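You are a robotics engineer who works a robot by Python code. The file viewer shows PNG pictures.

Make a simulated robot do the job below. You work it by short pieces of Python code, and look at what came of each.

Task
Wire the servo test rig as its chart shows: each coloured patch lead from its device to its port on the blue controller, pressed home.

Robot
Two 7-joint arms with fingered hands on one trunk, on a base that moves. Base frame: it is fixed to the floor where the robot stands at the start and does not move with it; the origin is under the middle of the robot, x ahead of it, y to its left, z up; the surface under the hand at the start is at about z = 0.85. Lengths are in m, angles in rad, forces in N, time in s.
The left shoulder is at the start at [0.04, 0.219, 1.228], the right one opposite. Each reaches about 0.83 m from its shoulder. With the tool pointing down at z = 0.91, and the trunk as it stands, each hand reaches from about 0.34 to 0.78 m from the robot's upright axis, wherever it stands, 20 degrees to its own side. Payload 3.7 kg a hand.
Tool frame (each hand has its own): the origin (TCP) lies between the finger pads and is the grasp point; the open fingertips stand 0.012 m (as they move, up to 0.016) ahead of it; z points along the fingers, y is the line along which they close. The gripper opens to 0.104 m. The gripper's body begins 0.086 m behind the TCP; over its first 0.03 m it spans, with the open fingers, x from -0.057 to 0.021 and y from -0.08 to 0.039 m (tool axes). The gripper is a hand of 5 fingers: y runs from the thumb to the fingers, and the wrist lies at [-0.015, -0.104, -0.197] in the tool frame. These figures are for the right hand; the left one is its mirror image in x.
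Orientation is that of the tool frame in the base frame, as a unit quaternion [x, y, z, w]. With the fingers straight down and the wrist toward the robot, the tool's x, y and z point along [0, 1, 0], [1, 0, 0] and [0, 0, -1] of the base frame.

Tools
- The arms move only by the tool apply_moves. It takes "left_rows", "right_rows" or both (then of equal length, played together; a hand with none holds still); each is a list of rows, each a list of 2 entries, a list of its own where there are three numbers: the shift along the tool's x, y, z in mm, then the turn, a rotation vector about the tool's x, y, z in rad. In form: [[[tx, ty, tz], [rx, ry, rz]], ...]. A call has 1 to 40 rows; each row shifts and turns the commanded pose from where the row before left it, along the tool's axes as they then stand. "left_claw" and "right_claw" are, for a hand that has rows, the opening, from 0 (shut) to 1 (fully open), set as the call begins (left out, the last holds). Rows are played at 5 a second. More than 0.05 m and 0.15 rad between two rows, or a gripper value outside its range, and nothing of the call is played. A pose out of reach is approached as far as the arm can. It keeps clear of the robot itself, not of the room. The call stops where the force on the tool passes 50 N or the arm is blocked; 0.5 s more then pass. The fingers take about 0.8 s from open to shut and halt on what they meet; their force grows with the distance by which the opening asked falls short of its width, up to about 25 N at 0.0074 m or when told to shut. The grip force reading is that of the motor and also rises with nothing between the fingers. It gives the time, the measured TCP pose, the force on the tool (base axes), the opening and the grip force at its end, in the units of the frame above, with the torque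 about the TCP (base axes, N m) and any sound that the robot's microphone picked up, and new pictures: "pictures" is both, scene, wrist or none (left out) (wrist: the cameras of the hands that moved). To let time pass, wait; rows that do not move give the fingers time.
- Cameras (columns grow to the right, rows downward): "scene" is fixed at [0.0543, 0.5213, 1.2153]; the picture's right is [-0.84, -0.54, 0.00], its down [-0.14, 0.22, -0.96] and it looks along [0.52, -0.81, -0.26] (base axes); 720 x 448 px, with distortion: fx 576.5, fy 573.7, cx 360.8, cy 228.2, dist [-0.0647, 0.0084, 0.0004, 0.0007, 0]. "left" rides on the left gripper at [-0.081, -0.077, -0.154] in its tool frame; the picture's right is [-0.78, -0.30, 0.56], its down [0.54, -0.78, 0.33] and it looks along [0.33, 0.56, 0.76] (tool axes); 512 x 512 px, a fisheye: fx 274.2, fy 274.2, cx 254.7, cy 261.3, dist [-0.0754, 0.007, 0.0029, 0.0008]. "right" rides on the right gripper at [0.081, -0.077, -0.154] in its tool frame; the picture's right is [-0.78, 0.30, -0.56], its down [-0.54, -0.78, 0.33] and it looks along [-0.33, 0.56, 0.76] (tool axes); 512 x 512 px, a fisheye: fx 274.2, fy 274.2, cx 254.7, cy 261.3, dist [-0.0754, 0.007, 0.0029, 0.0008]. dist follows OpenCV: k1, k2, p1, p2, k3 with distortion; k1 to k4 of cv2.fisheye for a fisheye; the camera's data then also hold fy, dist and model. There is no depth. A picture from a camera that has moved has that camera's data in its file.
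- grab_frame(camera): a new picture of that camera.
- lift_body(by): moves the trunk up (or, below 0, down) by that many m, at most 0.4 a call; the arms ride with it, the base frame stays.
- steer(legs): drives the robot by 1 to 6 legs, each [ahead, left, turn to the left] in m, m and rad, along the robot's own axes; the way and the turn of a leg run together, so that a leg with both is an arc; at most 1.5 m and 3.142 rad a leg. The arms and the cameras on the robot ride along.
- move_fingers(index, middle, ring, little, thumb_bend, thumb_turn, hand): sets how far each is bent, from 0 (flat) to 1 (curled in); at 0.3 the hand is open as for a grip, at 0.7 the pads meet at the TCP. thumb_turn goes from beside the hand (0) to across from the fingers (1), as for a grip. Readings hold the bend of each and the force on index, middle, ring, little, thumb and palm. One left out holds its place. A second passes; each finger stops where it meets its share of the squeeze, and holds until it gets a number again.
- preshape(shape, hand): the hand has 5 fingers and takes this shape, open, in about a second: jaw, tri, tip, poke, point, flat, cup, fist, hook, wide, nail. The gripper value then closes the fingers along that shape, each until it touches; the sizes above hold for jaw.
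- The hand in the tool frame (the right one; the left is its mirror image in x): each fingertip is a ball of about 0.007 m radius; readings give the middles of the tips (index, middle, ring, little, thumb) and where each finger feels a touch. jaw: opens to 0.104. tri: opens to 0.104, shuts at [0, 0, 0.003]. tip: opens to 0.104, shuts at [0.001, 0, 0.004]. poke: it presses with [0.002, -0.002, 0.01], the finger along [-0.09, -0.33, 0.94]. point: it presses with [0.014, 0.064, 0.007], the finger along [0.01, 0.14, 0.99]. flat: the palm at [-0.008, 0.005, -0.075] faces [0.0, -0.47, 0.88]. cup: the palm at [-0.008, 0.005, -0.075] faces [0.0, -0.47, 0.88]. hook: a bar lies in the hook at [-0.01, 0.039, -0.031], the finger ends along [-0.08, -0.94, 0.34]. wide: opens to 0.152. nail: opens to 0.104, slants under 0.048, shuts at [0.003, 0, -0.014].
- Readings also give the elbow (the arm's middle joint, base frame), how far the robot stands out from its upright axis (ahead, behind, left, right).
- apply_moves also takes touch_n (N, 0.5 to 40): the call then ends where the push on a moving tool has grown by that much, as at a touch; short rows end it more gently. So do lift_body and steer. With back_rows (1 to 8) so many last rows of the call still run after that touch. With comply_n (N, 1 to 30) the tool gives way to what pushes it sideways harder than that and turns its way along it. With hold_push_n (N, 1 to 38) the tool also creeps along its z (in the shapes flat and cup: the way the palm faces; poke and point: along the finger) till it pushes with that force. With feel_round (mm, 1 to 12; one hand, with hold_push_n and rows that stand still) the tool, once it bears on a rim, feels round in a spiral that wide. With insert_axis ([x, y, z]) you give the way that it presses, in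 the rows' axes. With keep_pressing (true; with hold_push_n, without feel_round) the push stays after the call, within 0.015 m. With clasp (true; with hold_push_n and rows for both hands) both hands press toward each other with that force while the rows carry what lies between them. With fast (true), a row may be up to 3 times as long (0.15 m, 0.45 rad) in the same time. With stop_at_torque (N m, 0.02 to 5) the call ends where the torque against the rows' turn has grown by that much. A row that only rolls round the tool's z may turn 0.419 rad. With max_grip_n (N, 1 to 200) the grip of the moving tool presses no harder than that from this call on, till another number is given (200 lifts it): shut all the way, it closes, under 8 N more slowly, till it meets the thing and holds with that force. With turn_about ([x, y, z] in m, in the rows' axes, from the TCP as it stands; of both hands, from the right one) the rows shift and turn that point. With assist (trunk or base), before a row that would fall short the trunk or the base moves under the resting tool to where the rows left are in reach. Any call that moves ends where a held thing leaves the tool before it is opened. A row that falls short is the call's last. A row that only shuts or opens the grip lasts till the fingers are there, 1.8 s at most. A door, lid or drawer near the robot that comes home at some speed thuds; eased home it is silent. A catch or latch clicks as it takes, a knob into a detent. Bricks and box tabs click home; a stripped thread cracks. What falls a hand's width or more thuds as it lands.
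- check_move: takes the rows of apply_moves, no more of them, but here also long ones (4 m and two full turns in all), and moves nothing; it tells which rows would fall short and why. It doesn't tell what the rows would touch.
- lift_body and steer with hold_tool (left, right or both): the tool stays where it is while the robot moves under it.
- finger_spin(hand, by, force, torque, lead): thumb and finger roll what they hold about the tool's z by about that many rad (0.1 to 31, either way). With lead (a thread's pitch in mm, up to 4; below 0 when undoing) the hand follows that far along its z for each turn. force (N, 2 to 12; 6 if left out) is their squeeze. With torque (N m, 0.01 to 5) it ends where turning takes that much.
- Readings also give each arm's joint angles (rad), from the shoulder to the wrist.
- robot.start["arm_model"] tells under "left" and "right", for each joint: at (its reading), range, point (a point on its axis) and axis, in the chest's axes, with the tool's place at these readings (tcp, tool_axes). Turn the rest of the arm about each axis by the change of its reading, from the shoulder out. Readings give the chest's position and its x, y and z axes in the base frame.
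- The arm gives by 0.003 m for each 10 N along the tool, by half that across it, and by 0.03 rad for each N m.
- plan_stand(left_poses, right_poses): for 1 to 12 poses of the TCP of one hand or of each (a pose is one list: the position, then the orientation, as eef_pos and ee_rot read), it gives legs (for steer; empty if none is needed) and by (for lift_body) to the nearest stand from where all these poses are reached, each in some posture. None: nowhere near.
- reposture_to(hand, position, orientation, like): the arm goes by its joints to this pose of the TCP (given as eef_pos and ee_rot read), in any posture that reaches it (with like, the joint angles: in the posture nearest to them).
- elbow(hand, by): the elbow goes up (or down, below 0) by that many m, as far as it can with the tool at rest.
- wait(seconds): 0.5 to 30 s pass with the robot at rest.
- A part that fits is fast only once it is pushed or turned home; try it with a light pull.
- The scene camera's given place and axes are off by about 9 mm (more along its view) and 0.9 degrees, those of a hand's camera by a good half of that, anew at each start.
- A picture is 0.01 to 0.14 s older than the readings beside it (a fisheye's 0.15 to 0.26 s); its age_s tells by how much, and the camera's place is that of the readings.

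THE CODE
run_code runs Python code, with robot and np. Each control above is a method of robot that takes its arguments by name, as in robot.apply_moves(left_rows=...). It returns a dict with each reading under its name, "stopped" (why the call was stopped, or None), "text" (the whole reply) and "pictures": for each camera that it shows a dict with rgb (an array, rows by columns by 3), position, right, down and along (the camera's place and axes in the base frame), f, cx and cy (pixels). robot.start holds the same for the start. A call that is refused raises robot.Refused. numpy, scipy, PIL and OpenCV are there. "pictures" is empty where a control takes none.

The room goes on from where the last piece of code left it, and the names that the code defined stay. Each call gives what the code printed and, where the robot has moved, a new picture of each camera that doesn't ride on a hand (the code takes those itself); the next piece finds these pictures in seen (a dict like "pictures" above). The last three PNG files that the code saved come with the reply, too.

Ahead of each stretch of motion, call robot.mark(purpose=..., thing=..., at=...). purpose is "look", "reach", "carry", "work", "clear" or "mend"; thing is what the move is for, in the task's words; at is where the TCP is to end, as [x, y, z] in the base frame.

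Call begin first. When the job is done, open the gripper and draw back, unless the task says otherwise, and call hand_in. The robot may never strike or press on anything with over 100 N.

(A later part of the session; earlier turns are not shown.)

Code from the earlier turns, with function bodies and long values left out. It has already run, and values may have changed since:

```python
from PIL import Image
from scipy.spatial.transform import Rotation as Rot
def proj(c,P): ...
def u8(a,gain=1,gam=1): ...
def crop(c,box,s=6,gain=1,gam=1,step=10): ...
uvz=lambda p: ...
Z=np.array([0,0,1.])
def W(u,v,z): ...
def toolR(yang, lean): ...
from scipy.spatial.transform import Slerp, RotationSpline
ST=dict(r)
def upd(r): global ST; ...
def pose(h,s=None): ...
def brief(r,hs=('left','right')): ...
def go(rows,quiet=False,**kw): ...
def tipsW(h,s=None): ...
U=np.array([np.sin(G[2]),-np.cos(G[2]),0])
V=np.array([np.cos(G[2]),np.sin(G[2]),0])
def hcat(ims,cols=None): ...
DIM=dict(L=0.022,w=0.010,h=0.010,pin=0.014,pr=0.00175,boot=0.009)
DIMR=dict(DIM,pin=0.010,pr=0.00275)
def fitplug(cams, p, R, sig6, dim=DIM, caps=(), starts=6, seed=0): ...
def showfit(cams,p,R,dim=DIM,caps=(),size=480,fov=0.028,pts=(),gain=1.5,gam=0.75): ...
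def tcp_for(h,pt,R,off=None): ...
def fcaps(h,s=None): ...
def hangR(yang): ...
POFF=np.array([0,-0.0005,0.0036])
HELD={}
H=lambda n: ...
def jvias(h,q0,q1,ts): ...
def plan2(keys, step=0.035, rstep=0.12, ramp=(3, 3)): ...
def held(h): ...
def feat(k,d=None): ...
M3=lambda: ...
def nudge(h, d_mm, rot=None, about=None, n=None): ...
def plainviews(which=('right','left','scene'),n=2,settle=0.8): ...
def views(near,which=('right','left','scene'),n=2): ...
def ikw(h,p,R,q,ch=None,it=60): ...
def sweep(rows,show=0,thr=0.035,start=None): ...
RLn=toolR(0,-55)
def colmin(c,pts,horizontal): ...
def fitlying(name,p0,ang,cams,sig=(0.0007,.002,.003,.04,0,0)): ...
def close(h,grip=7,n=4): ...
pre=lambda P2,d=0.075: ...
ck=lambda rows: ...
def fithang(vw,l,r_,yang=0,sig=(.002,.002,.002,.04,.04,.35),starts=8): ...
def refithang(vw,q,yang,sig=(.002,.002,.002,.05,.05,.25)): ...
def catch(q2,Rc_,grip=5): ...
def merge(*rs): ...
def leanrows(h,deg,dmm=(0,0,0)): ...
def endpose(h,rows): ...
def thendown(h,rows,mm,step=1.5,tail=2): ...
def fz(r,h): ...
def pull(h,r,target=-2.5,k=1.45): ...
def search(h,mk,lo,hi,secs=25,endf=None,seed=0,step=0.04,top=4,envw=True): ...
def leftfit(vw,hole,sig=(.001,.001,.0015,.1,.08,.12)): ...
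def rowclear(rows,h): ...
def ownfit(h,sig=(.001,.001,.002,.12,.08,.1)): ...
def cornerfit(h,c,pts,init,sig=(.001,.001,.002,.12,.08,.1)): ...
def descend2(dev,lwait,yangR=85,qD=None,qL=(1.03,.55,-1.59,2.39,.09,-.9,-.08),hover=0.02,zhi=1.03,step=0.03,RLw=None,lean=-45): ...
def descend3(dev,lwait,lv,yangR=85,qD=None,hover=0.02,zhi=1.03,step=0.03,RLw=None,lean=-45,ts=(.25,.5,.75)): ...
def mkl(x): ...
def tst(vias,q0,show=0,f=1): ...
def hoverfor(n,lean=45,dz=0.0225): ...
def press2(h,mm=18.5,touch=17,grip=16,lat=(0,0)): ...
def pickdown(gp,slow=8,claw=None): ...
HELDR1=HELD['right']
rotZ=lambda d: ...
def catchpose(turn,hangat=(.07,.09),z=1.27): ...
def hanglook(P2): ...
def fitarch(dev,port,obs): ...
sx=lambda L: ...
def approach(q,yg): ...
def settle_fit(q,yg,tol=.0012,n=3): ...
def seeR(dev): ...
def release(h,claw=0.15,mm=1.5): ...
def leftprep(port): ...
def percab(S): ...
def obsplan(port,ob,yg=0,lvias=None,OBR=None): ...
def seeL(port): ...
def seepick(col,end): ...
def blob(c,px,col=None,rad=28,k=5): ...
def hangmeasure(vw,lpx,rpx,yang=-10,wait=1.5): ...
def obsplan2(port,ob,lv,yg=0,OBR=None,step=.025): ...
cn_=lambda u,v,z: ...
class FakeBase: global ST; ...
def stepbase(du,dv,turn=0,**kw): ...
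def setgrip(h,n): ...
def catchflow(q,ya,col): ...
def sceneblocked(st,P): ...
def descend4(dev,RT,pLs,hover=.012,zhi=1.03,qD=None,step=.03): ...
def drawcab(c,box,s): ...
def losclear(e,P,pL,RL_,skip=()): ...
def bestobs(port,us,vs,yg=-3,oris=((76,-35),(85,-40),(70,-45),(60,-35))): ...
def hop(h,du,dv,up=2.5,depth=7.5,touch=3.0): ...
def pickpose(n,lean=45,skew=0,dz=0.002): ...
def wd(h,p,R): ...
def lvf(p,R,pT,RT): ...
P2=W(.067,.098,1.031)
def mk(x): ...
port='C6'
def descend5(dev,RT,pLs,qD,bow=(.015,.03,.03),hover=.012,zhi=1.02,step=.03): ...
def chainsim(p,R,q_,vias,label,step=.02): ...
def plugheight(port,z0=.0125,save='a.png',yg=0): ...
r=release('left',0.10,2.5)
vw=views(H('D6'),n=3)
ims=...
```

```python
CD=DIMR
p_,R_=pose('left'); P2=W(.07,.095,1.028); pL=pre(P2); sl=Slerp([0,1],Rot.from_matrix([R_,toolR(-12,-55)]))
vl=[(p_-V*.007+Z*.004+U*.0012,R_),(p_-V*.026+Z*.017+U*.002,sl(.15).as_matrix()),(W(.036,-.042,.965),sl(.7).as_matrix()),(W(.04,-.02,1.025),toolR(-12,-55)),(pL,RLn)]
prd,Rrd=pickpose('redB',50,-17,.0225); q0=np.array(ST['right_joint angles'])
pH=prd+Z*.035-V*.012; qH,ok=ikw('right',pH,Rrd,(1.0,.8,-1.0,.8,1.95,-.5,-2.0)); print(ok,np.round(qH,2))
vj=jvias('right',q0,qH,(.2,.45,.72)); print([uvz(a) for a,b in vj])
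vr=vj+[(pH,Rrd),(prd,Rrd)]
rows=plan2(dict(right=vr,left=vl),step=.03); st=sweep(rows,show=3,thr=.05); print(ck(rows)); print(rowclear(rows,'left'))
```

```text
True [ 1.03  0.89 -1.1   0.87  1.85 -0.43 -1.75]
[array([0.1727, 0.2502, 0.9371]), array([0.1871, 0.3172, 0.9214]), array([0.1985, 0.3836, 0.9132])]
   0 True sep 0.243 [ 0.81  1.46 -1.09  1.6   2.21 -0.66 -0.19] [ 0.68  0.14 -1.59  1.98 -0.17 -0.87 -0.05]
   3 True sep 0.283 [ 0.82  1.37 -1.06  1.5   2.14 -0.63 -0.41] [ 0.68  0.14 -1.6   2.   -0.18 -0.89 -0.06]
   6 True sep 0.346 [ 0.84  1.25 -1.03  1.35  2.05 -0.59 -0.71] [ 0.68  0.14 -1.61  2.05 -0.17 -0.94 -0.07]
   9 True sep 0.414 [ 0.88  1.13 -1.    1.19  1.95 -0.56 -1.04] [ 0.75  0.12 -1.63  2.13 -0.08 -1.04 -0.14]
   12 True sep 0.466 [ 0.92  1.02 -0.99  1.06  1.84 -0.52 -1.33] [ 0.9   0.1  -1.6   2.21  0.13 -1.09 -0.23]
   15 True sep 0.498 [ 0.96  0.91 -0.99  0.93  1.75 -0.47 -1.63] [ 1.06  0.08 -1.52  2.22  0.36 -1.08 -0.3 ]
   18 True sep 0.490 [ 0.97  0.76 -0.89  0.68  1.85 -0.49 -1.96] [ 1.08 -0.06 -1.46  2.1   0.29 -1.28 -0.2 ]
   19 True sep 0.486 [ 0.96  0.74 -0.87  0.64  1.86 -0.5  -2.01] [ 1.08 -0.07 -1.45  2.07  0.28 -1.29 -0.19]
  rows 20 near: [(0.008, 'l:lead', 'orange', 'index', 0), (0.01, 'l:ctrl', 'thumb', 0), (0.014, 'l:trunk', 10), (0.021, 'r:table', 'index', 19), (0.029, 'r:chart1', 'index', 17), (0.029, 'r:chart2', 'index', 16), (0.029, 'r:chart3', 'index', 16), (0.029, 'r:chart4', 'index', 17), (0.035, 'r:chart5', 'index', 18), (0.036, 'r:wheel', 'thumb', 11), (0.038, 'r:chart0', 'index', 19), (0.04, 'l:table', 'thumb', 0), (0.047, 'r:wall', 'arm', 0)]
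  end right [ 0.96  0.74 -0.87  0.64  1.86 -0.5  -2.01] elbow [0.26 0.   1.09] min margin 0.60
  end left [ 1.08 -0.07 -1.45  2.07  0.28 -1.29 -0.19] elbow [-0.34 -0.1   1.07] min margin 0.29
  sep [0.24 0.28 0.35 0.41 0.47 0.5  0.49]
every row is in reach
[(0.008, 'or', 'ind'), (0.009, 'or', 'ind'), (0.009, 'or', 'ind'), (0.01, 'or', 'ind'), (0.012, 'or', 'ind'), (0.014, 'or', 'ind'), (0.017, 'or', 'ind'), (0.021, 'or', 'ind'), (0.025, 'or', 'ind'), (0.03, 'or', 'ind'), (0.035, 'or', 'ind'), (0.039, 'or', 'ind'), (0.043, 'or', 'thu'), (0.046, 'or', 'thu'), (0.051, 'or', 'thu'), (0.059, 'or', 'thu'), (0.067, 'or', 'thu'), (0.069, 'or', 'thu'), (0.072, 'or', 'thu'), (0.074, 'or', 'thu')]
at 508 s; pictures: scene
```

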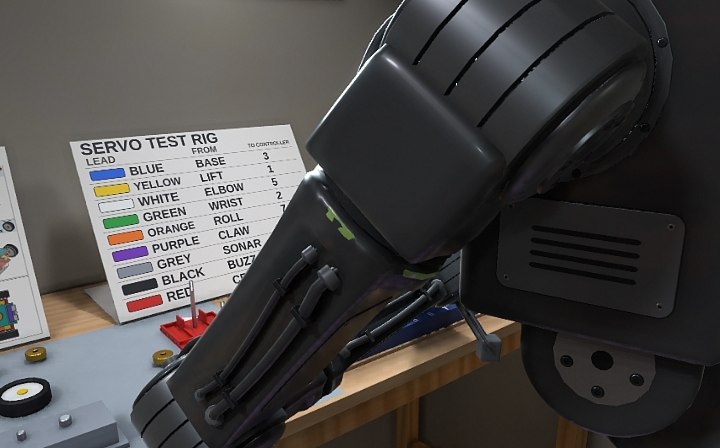

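```python
sl=Slerp([0,1],Rot.from_matrix([R_,toolR(-18,-55)]))
vl=[(p_-V*.007+Z*.004+U*.0012,R_),(p_-V*.024+Z*.017+U*.003,sl(.25).as_matrix()),(W(.037,-.037,.965),sl(.8).as_matrix()),(W(.04,-.015,1.025),toolR(-15,-55)),(pL,RLn)]
vj2=[(a+U*.006+Z*max(0,.93-a[2]),b) for a,b in vj]
rows=plan2(dict(right=vj2+[(pH+U*.003,Rrd),(prd,Rrd)],left=vl),step=.03); st=sweep(rows,thr=.05); c_=ck(rows); print(c_); print(rowclear(rows,'left')[:10])
if c_.startswith('every'):
    robot.mark(purpose='reach',thing='red lead',at=[float(x) for x in pickpose('redB',50,-17)[0]])
    r=go(rows,right_claw=0.22)
    vw,qw,Rw,aw=seepick('red','B')
```

```text
rows 20 near: [(0.008, 'l:lead', 'orange', 'index', 0), (0.01, 'l:ctrl', 'thumb', 0), (0.021, 'r:table', 'index', 19), (0.029, 'l:trunk', 7), (0.029, 'r:chart1', 'index', 18), (0.029, 'r:chart2', 'index', 18), (0.029, 'r:chart3', 'index', 18), (0.029, 'r:chart4', 'index', 18), (0.035, 'r:chart5', 'index', 18), (0.038, 'r:chart0', 'index', 19), (0.04, 'l:table', 'thumb', 0), (0.042, 'r:wheel', 'thumb', 19), (0.047, 'r:wall', 'arm', 0)]
  end right [ 0.96  0.74 -0.87  0.64  1.87 -0.5  -2.01] elbow [0.26 0.   1.09] min margin 0.60
  end left [ 1.14 -0.07 -1.49  2.07  0.3  -1.27 -0.12] elbow [-0.34 -0.09  1.09] min margin 0.32
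  sep [0.24 0.29 0.35 0.42 0.47 0.5  0.49]
every row is in reach
[(0.008, 'or', 'ind'), (0.009, 'or', 'ind'), (0.009, 'or', 'ind'), (0.01, 'or', 'ind'), (0.012, 'or', 'ind'), (0.014, 'or', 'ind'), (0.017, 'or', 'ind'), (0.02, 'or', 'ind'), (0.024, 'or', 'ind'), (0.028, 'or', 'ind')]
t 513.1 stopped: None
  > left joints allow a turn about the tool's z of: [1.396, -1.047]
  > right joints allow a turn about the tool's z of: [2.269, -0.524]
  right uvz [0.2019 0.4559 0.8806] F [-0.   0.5 -0.1] T [-0.02 -0.01  0.02] open 0.0215 grip 0.0 ff [0.0, 0.0, 0.0, 0.0, 0.0, 0.1] 
     q [0.962, 0.754, -0.871, 0.668, 1.84, -0.494, -1.977] elbow [0.264 0.001 1.089] tips [0.0005, 0.0184, 0.0038] [0.0009, -0.0195, 0.0036]
  left uvz [0.0433 0.0227 1.0392] F [-0.1 -0.4 -0.2] T [-0.04  0.03  0.01] open 0.0134 grip 0.2 ff [0.0, 0.0, 0.0, 0.0, 0.0, 0.1] 
     q [1.204, -0.063, -1.525, 2.084, 0.304, -1.264, -0.056] elbow [-0.343 -0.082  1.101] tips [-0.0012, 0.0124, 0.0034] [-0.002, -0.0143, 0.0037]
red moved [1.1 0.8 3.2] [0.2047 0.462  0.8563] ang 88.7 score -76 pinch [0.2032 0.458  0.8789]
at 513 s; pictures: scene, a.png, b.png, c.png
```

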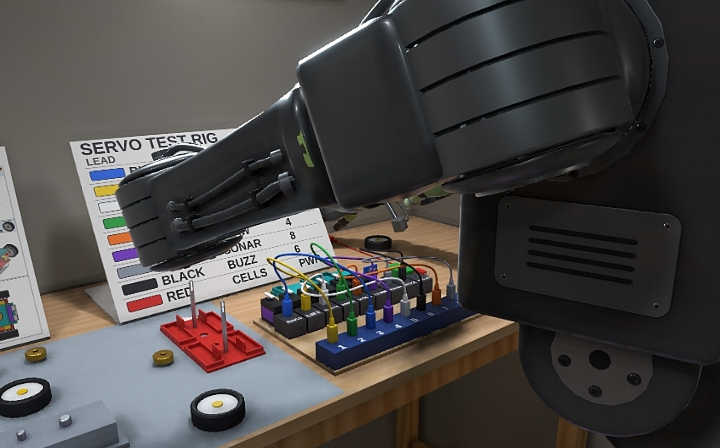

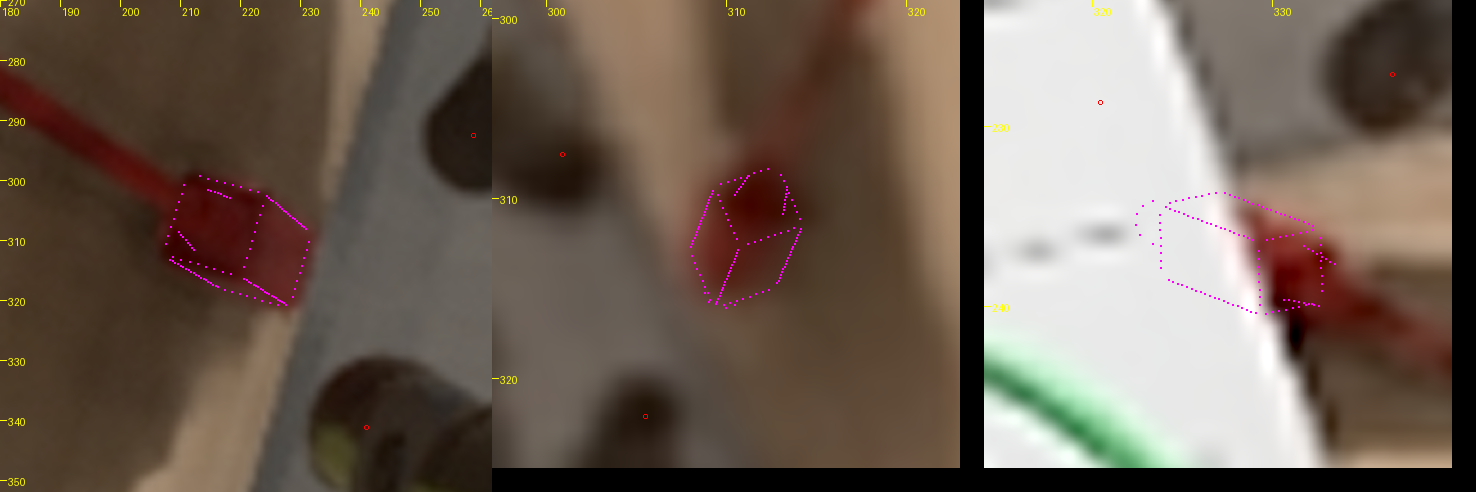

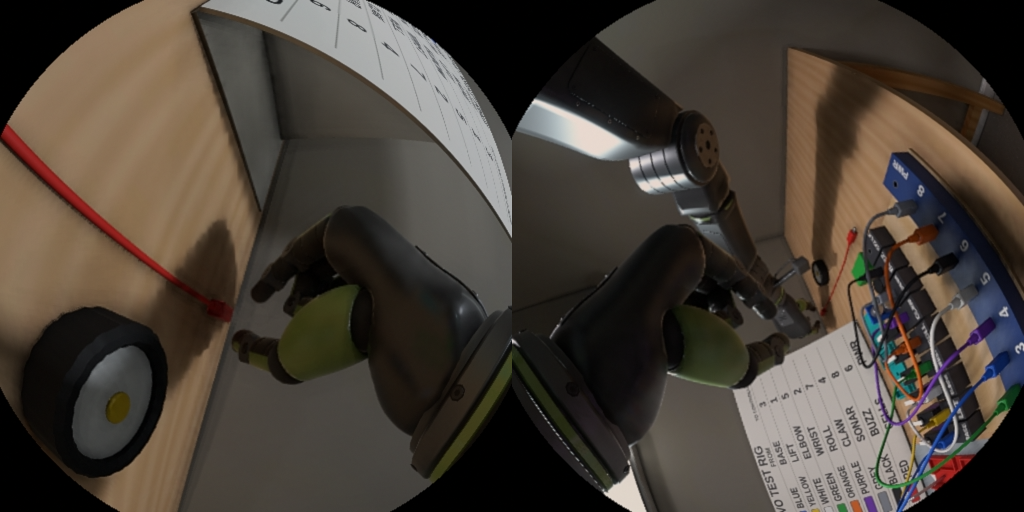

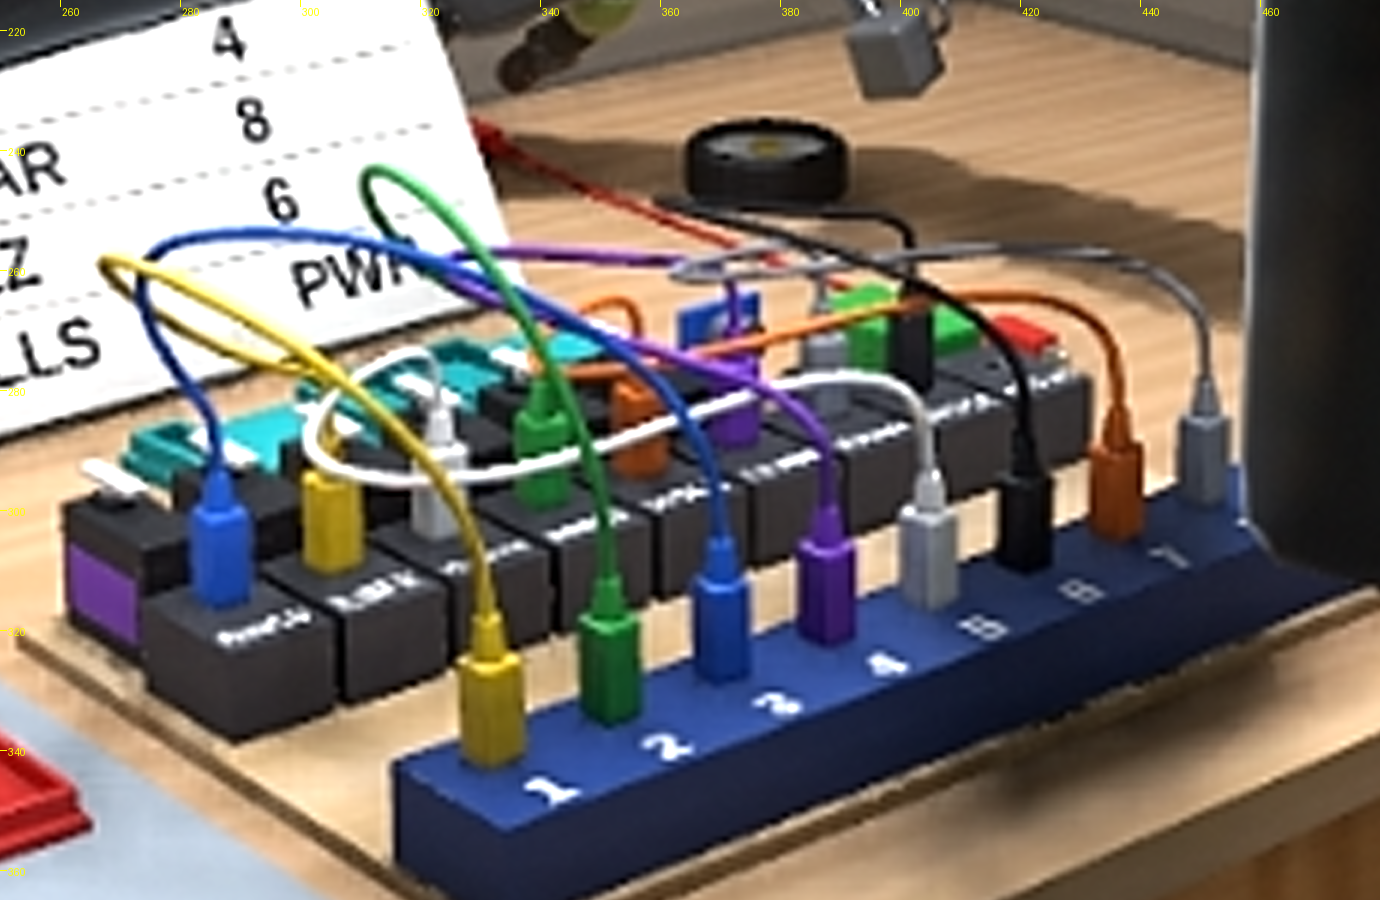

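```python
for k in vw: vw[k]['caps']=[]
qw2,Rw2,aw2=fitlying('red',qw,aw,[vw['right'],vw['left']],sig=(0.0005,.002,.004,.03,0,0))
hcat(showfit([vw['right'],vw['left'],vw['scene']],qw2,Rw2,DIMR,size=600,fov=0.03,gain=2.0,pts=tipsW('right')[[0,4]])).save('a.png')
print('cam',uvz(np.array(vw['right']['position'])))
for dv in(-.004,0,.004):
    qq=qw2+V*dv; print(dv,[np.round(proj(vw['scene'],qq+Rw2@feat(f)),1) for f in('rear','boot')],[np.round(proj(vw['right'],qq+Rw2@feat(f)),1) for f in((1,-1,-1),(1,1,-1),(-1,1,-1),(1,1,1))])
crop(vw['scene'],(320,228,350,250),30,gain=1.8,step=5).save('b.png')
crop(vw['right'],(195,290,240,330),20,gain=2.6,step=5).save('c.png')
```

```text
red moved [ 0.7 -0.1  1. ] [0.2046 0.463  0.8559] ang 88.8 score -112 pinch [0.2032 0.458  0.8789]
cam [0.2202 0.2802 0.9157]
-0.004 [array([331.9, 238.6]), array([334.3, 239.5])] [array([222.6, 301.7]), array([218.5, 315.3]), array([205.4, 311.5]), array([226.7, 320.3])]
0 [array([330.8, 238.2]), array([333.2, 239.1])] [array([224.2, 302.8]), array([220.2, 316.2]), array([207.3, 312.5]), array([228.1, 321. ])]
0.004 [array([329.8, 237.8]), array([332.1, 238.7])] [array([225.8, 304. ]), array([221.8, 317.1]), array([209.2, 313.4]), array([229.4, 321.7])]
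at 513 s; pictures: a.png, b.png, c.png
```

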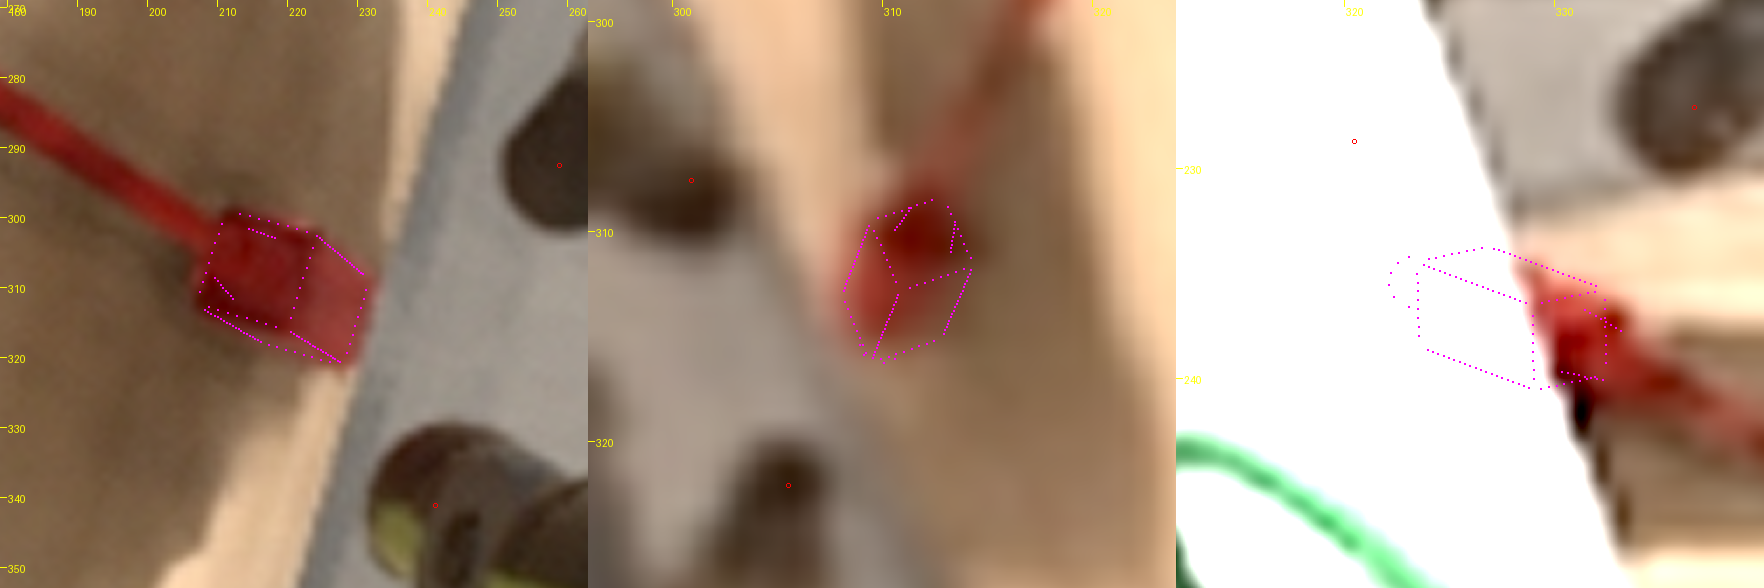

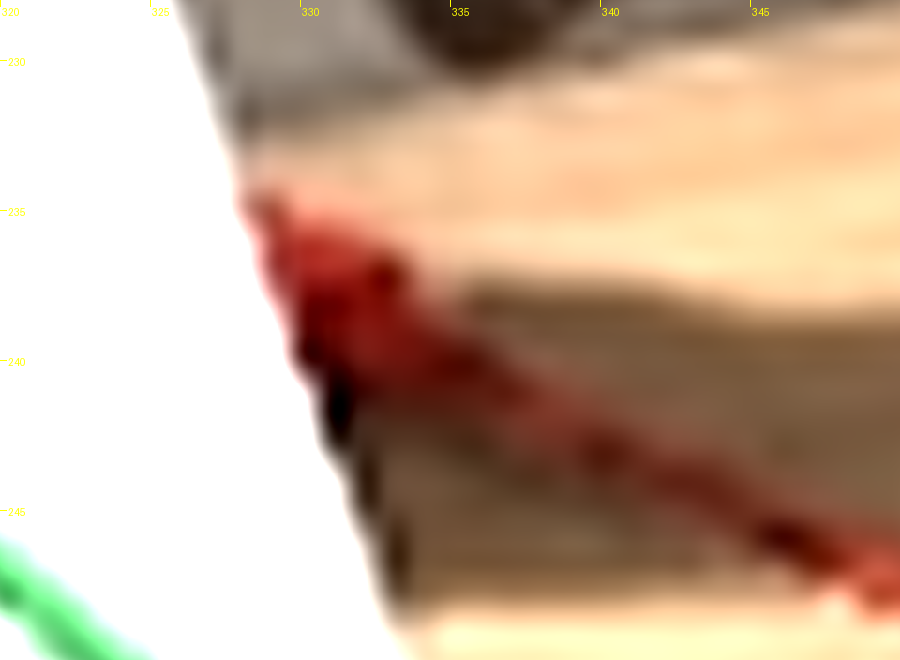

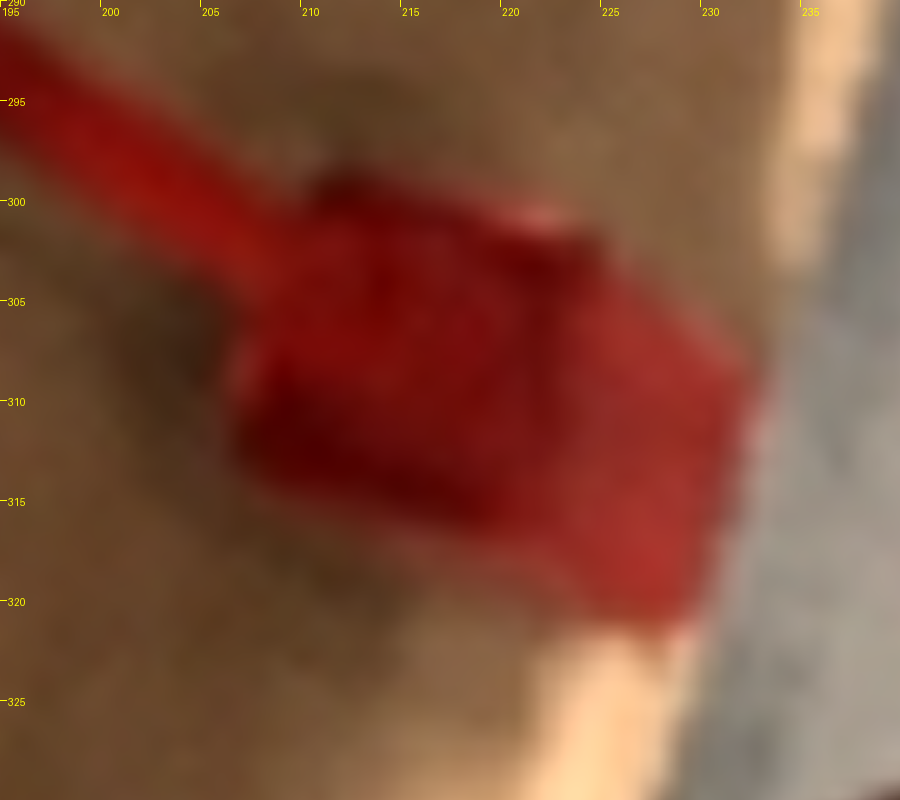

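```python
gp=np.array([0.2045,0.4588,0.856])
cur=uvz(tipsW('right')[[0,4]].mean(0)); d=(np.r_[gp[:2],0.857]-cur)*1000; print(gp,d)
rows=nudge('right',(d[0],d[1],d[2]-4)); c_=ck(rows); print(c_); st=sweep(rows)
if c_.startswith('every'):
    r=pickdown(gp)
    r=close('right',20,5); HELD['right']=HELDR1
    c=plainviews(('right',))['right']; c['caps']=fcaps('right')
    hcat(showfit([c],*held('right'),CD,size=700,fov=0.025,gain=2.0,pts=tipsW('right')[[0,4]])).save('c.png')
    print(ST['right_joint angles'],ST['right_fingertips'])
```

```text
[0.2045 0.4588 0.856 ] [  1.2876   0.7767 -21.8577]
every row is in reach
  rows 6 near: [(-0.003, 'r:table', 'index', 5), (0.025, 'r:wheel', 'thumb', 5), (0.029, 'r:chart1', 'index', 0), (0.029, 'r:chart2', 'index', 0), (0.029, 'r:chart3', 'index', 0), (0.029, 'r:chart4', 'index', 0), (0.03, 'r:chart0', 'index', 5), (0.034, 'r:chart5', 'index', 0)]
  end right [ 0.95  0.67 -0.78  0.5   1.92 -0.52 -2.19] elbow [0.24 0.01 1.08] min margin 0.46
stopped in row 11 (right hand): the force on the tool changed by as much as was asked; the commanded pose now lies on the row's line, as far along as the tool got ['right_touch: [[0.003, 0.0204, 0.0132], -, -, -, [0.0024, -0.0231, 0.0118]]'] tips [array([0.1853, 0.4653, 0.8571]), array([0.2223, 0.4541, 0.8584])]
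right open 0.0033 ff [21.6, 0.0, 0.0, 0.1, 19.4, 0.0] tips [0.0004, 0.0093, 0.0048] [0.0005, -0.0103, 0.0019] F [0.41, 0.56, 2.45] ['right_touch: [[0.001, 0.0064, 0.006], -, -, -, [0.0004, -0.0059, 0.002]]']
[0.941, 0.696, -0.801, 0.574, 1.883, -0.503, -2.112] [[0.0004, 0.0093, 0.0048], [-0.0087, -0.004, -0.0516], [-0.0245, -0.007, -0.0616], [-0.0348, -0.0078, -0.0669], [0.0005, -0.0103, 0.0019]]
at 517 s; pictures: scene, c.png
```

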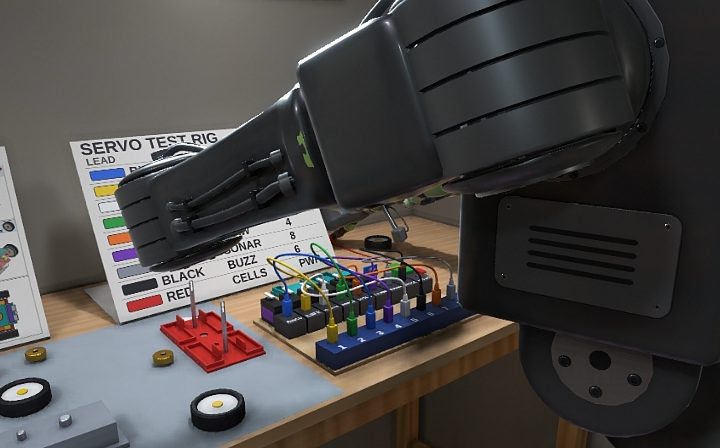

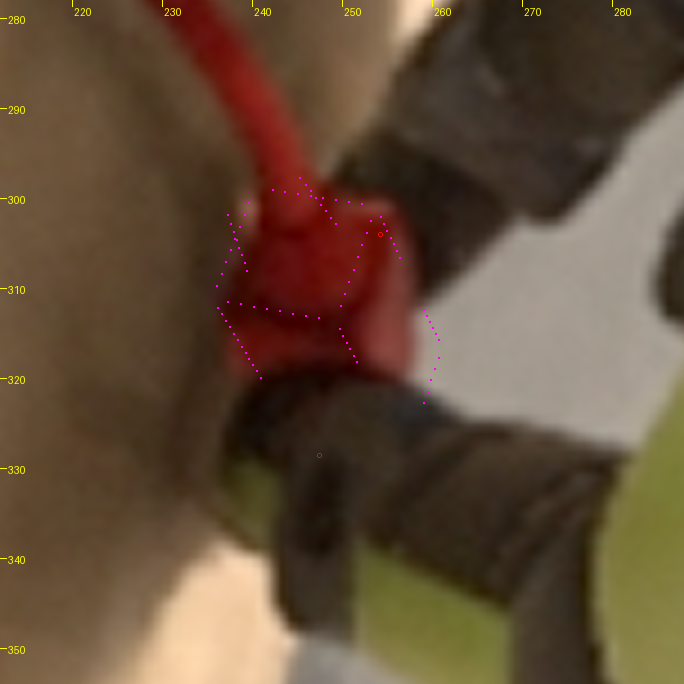

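```python
pc,Rcc,_=catchpose(38,(.075,.095)); P2=W(.072,.097,1.026)
p,R=pose('right')
def mk(x): return [(p+Z*.035-V*.008+U*.002,R),(W(x[0],x[1],1.03),toolR(x[2],x[3])),(W(x[4],x[5],1.20),toolR(x[6],x[7])),(pc,Rcc)]
x=search('right',mk,(.20,.26,150,15,.185,.17,125,-10),(.23,.34,172,45,.22,.24,160,25),secs=25,endf=lambda q:-0.5*abs(q[2]+0.85))
vr=mk(x); pL=pre(P2); pl_,Rl_=pose('left')
vl=[(pl_+(pL-pl_)*t,RLn) for t in(.1,.4,.7,1)]
rows=plan2(dict(right=vr,left=vl),step=.03,ramp=(3,6)); st=sweep(rows,show=4,thr=.05); print(ck(rows))
```

```text
sc 2.15 [  0.21    0.283 161.402  15.302   0.203   0.224 154.459   8.049] margin 0.40 rows 19 dq 0.22 [ 1.44  1.61 -0.85  1.99  2.1  -0.9  -0.16]
  sc 2.15 [  0.216   0.285 160.269  15.      0.197   0.22  152.855   7.407] margin 0.41 rows 19 dq 0.22 [ 1.44  1.61 -0.85  1.99  2.1  -0.9  -0.16]
  sc 2.15 [  0.211   0.29  161.824  17.46    0.2     0.226 147.16    5.676] margin 0.43 rows 19 dq 0.20 [ 1.44  1.61 -0.85  1.99  2.1  -0.9  -0.16]
  sc 2.15 [  0.211   0.287 166.578  15.794   0.2     0.223 146.737  -0.627] margin 0.37 rows 19 dq 0.19 [ 1.44  1.61 -0.85  1.99  2.1  -0.9  -0.16]
   0 True sep 0.490 [ 0.94  0.72 -0.81  0.6   1.87 -0.51 -2.08] [ 1.2  -0.06 -1.53  2.08  0.31 -1.26 -0.06]
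   4 True sep 0.425 [ 1.    1.03 -1.02  1.1   1.69 -0.59 -1.46] [ 1.2  -0.07 -1.52  2.07  0.32 -1.26 -0.06]
   8 True sep 0.329 [ 1.12  1.24 -1.02  1.35  1.78 -1.   -1.14] [ 1.2  -0.07 -1.52  2.07  0.32 -1.26 -0.06]
   12 True sep 0.292 [ 1.39  1.23 -0.99  1.37  1.76 -1.45 -0.85] [ 1.2  -0.07 -1.53  2.07  0.31 -1.26 -0.06]
   16 True sep 0.302 [ 1.57  1.27 -0.9   1.46  1.81 -1.59 -0.59] [ 1.2  -0.07 -1.53  2.06  0.31 -1.25 -0.06]
   20 True sep 0.277 [ 1.46  1.51 -0.82  1.81  2.06 -1.15 -0.28] [ 1.2  -0.07 -1.53  2.06  0.31 -1.25 -0.06]
   24 True sep 0.266 [ 1.43  1.61 -0.84  1.99  2.1  -0.9  -0.16] [ 1.2  -0.07 -1.53  2.06  0.31 -1.25 -0.06]
  rows 25 near: [(0.009, 'r:table', 'index', 0), (0.029, 'r:chart1', 'index', 0), (0.029, 'r:chart2', 'index', 0), (0.029, 'r:chart3', 'index', 0), (0.029, 'r:chart4', 'index', 0), (0.033, 'r:chart0', 'index', 0), (0.033, 'r:wall', 'arm', 24), (0.033, 'r:wheel', 'thumb', 0), (0.035, 'r:chart5', 'index', 0)]
  end right [ 1.43  1.61 -0.84  1.99  2.1  -0.9  -0.16] elbow [ 0.42 -0.16  1.23] min margin 0.39
  end left [ 1.2  -0.07 -1.53  2.06  0.31 -1.25 -0.06] elbow [-0.34 -0.08  1.1 ] min margin 0.33
  sep [0.49 0.45 0.37 0.31 0.29 0.3  0.29 0.27 0.27]
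every row is in reach
at 517 s; pictures: scene
```

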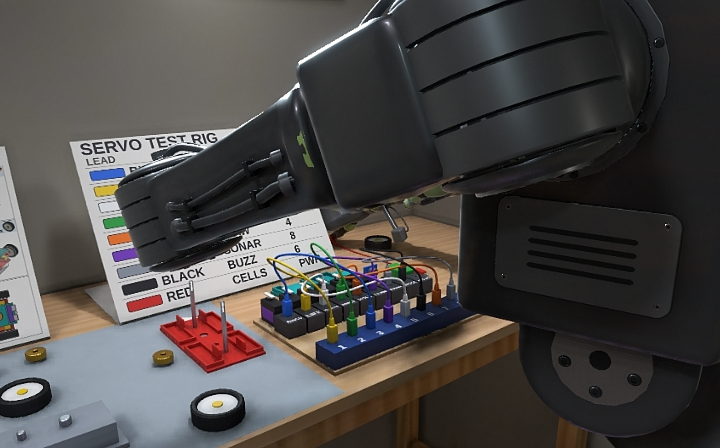

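```python
robot.mark(purpose='carry',thing='red lead',at=[float(x) for x in pc])
r=go(rows,left_claw=0.3)
vw=hanglook(P2)
```

```text
t 523.3 stopped: None
  > right_touch: [[0.0004, 0.0047, 0.005], -, -, -, [0.0007, -0.0058, 0.0036]]
  > left joints allow a turn about the tool's z of: [1.396, -1.047]
  > right joints allow a turn about the tool's z of: [3.316, -2.793]
  right uvz [0.0994 0.1397 1.2691] F [ 0.5  0.7 -0.5] T [-0.01  0.02  0.03] open 0.0032 grip 8.9 ff [8.9, 0.1, 0.0, 0.1, 8.9, 0.1] 
     q [1.391, 1.592, -0.798, 1.995, 2.068, -0.902, -0.129] elbow [ 0.427 -0.158  1.226] tips [0.0004, 0.0093, 0.0048] [0.0005, -0.0121, 0.0032]
  left uvz [0.0459 0.0245 1.0363] F [-0.3 -1.1  0.2] T [-0.02 -0.02 -0.01] open 0.0316 grip 0.0 ff [0.0, 0.0, 0.1, 0.0, 0.0, 0.0] 
     q [1.203, -0.066, -1.524, 2.07, 0.311, -1.251, -0.056] elbow [-0.342 -0.08   1.1  ] tips [0.0002, 0.0224, 0.0043] [0.0002, -0.0245, 0.0023]
at 526 s; pictures: scene, a.png, b.png
```

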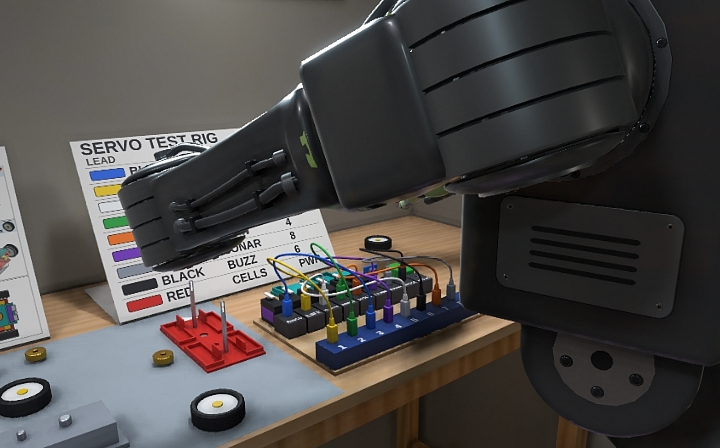

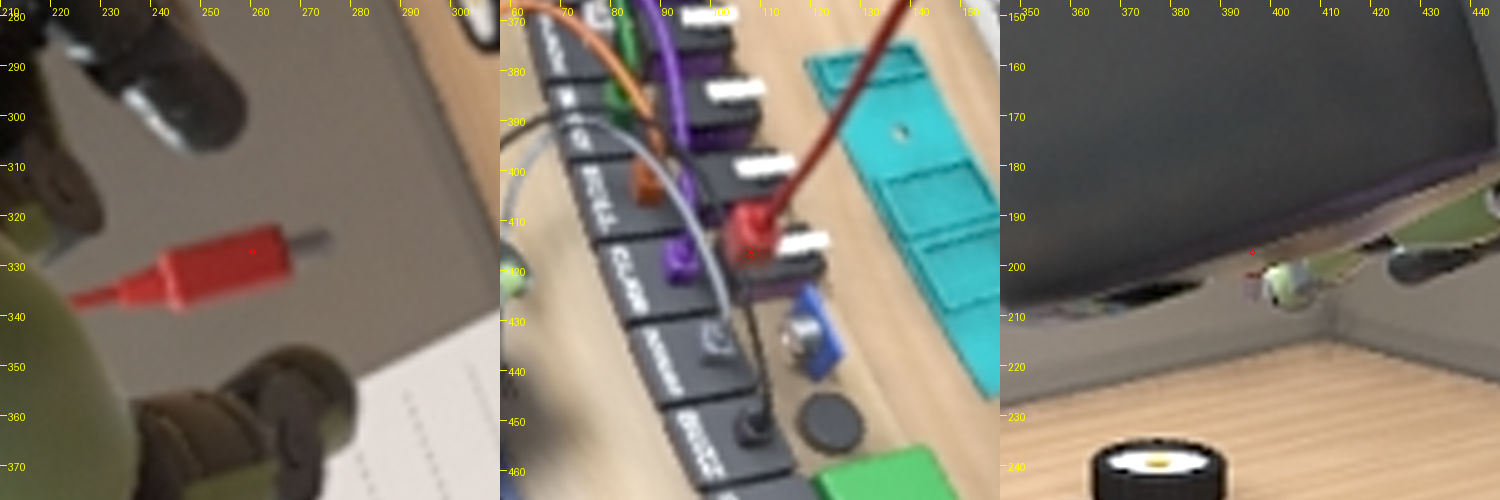

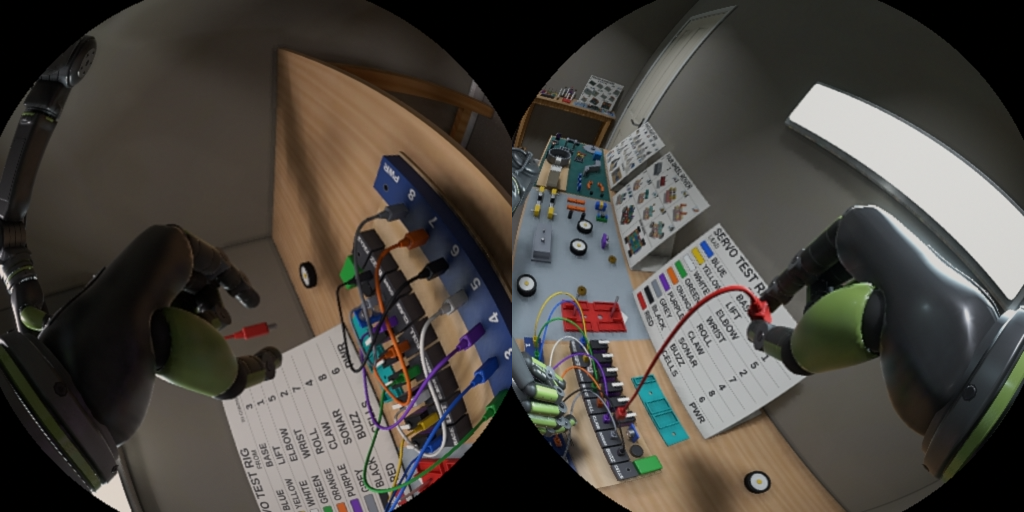

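```python
upd(robot.wait(seconds=1.2)); vw=plainviews(('left','right'),settle=0.6)
for k in vw: vw[k]['caps']=[]
q,Rq,ya=fithang(vw,np.array([255.,330.5]),np.array([107.8,412.5]),yang=-8,sig=(.002,.002,.002,.03,.03,.15),starts=14)
hcat(showfit([vw['left'],vw['right']],q,Rq,CD,size=700,fov=0.028,gain=1.3)).save('a.png')
```

```text
tri [0.0691 0.0964 1.0326] [array([-0.1,  1.2]), array([-0. ,  0.8])] fit [0.0715 0.0966 1.031 ] axis [-0.02 -0.01 -1.  ] yang -14 score -209
at 528 s; pictures: scene, a.png
```

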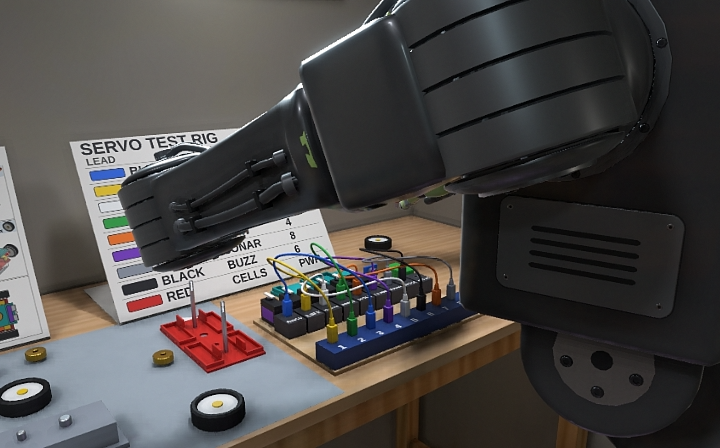

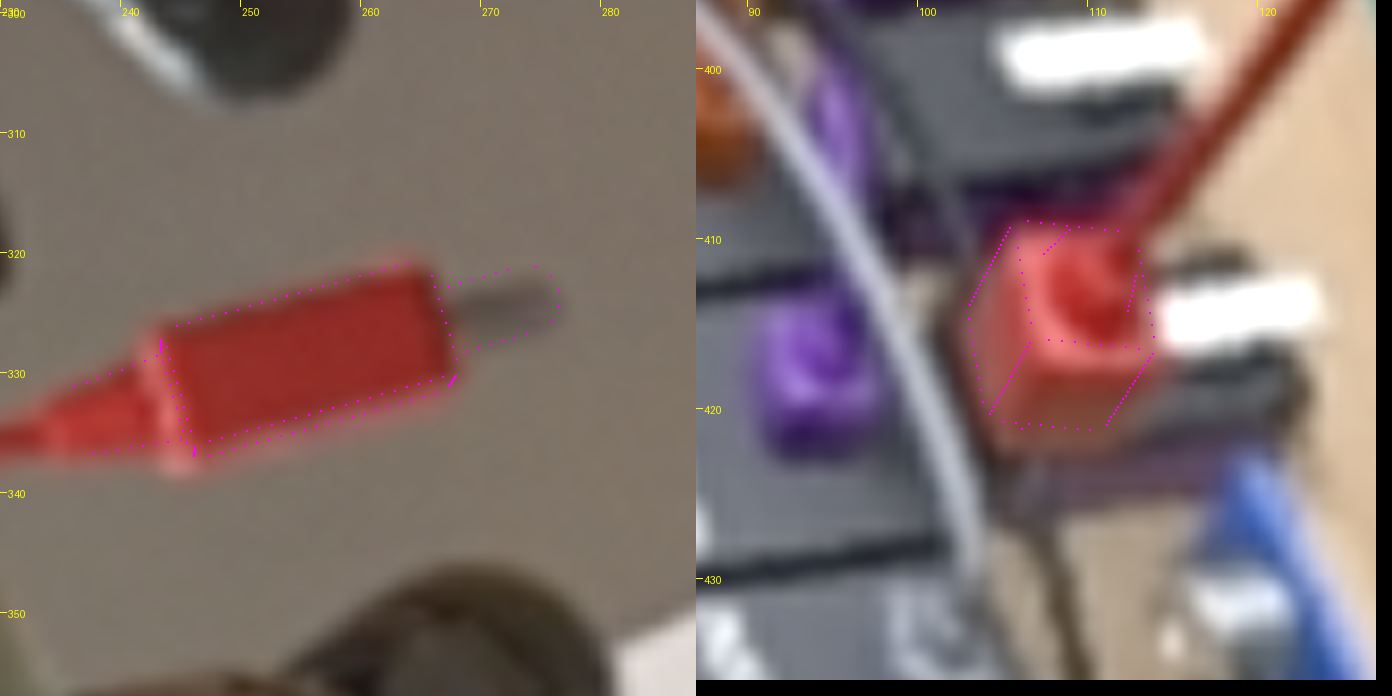

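```python
DIMR=dict(DIMR,w=.011,h=.011,L=.023); CD=DIMR
q=W(.0712,.0968,1.031)
robot.mark(purpose='reach',thing='free plug of the red lead',at=[float(x) for x in tcp_for('left',q,RLn,POFF)])
vw=approach(q,-11); q2,Rq2,ya2=refithang(vw,q,-11,sig=(.002,.002,.002,.03,.03,.06)); ok=np.linalg.norm((q2-q)[:2])<.003
if not ok: q2,ya2,ok=settle_fit(q2,-11)
Image.open('a.png').save('b.png'); c=None
if ok:
    catch(q2+Z*.001+V*.0005,toolR(-12,-55)); brief(ST,['left'])
    c=plainviews(('right',))['right']; c['caps']=fcaps('right')
    crop(c,(225,285,275,335),18,gain=1.0,step=5).save('c.png')
```

```text
every row is in reach
fit [0.0718 0.0965 1.0322] axis [ 0.01  0.02 -1.  ] yang -13 score -251 pinch [0.0676 0.0802 1.0349]
left open 0.0048 ff [5.0, 0.0, 0.0, 0.0, 5.0, 0.1] tips [-0.0009, 0.0104, 0.0045] [0.0003, -0.0123, 0.0028] F [-0.01, -0.23, 0.08] ['left_touch: [[-0.0012, 0.0052, 0.004], -, -, -, [0.0004, -0.0062, 0.003]]']
left holds [-2.2 -0.2  7. ] [-0.86 -0.09  0.51] y [-0.07  1.    0.05] score -170
t 532.2 stopped: None
  > left_mean force: [-0.01, -0.23, 0.08]
  > left_touch: [[-0.0012, 0.0052, 0.004], -, -, -, [0.0004, -0.0062, 0.003]]
  > right_mean force: [0.17, 0.04, -0.24]
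  > right_touch: [[0.0008, 0.0051, 0.0054], -, -, -, [0.0006, -0.0066, 0.0029]]
  > left joints allow a turn about the tool's z of: [1.396, -1.047]
  left uvz [0.0709 0.0932 1.0356] F [ 0.   0.2 -0.5] T [0.01 0.01 0.04] open 0.0048 grip 5.1 ff [5.0, 0.0, 0.0, 0.0, 5.0, 0.1] 
     q [1.307, -0.038, -1.51, 1.778, 0.607, -0.803, -0.351] elbow [-0.355 -0.074  1.133] tips [-0.0009, 0.0104, 0.0045] [0.0003, -0.0123, 0.0028]
at 532 s; pictures: scene, b.png, a.png, c.png
```

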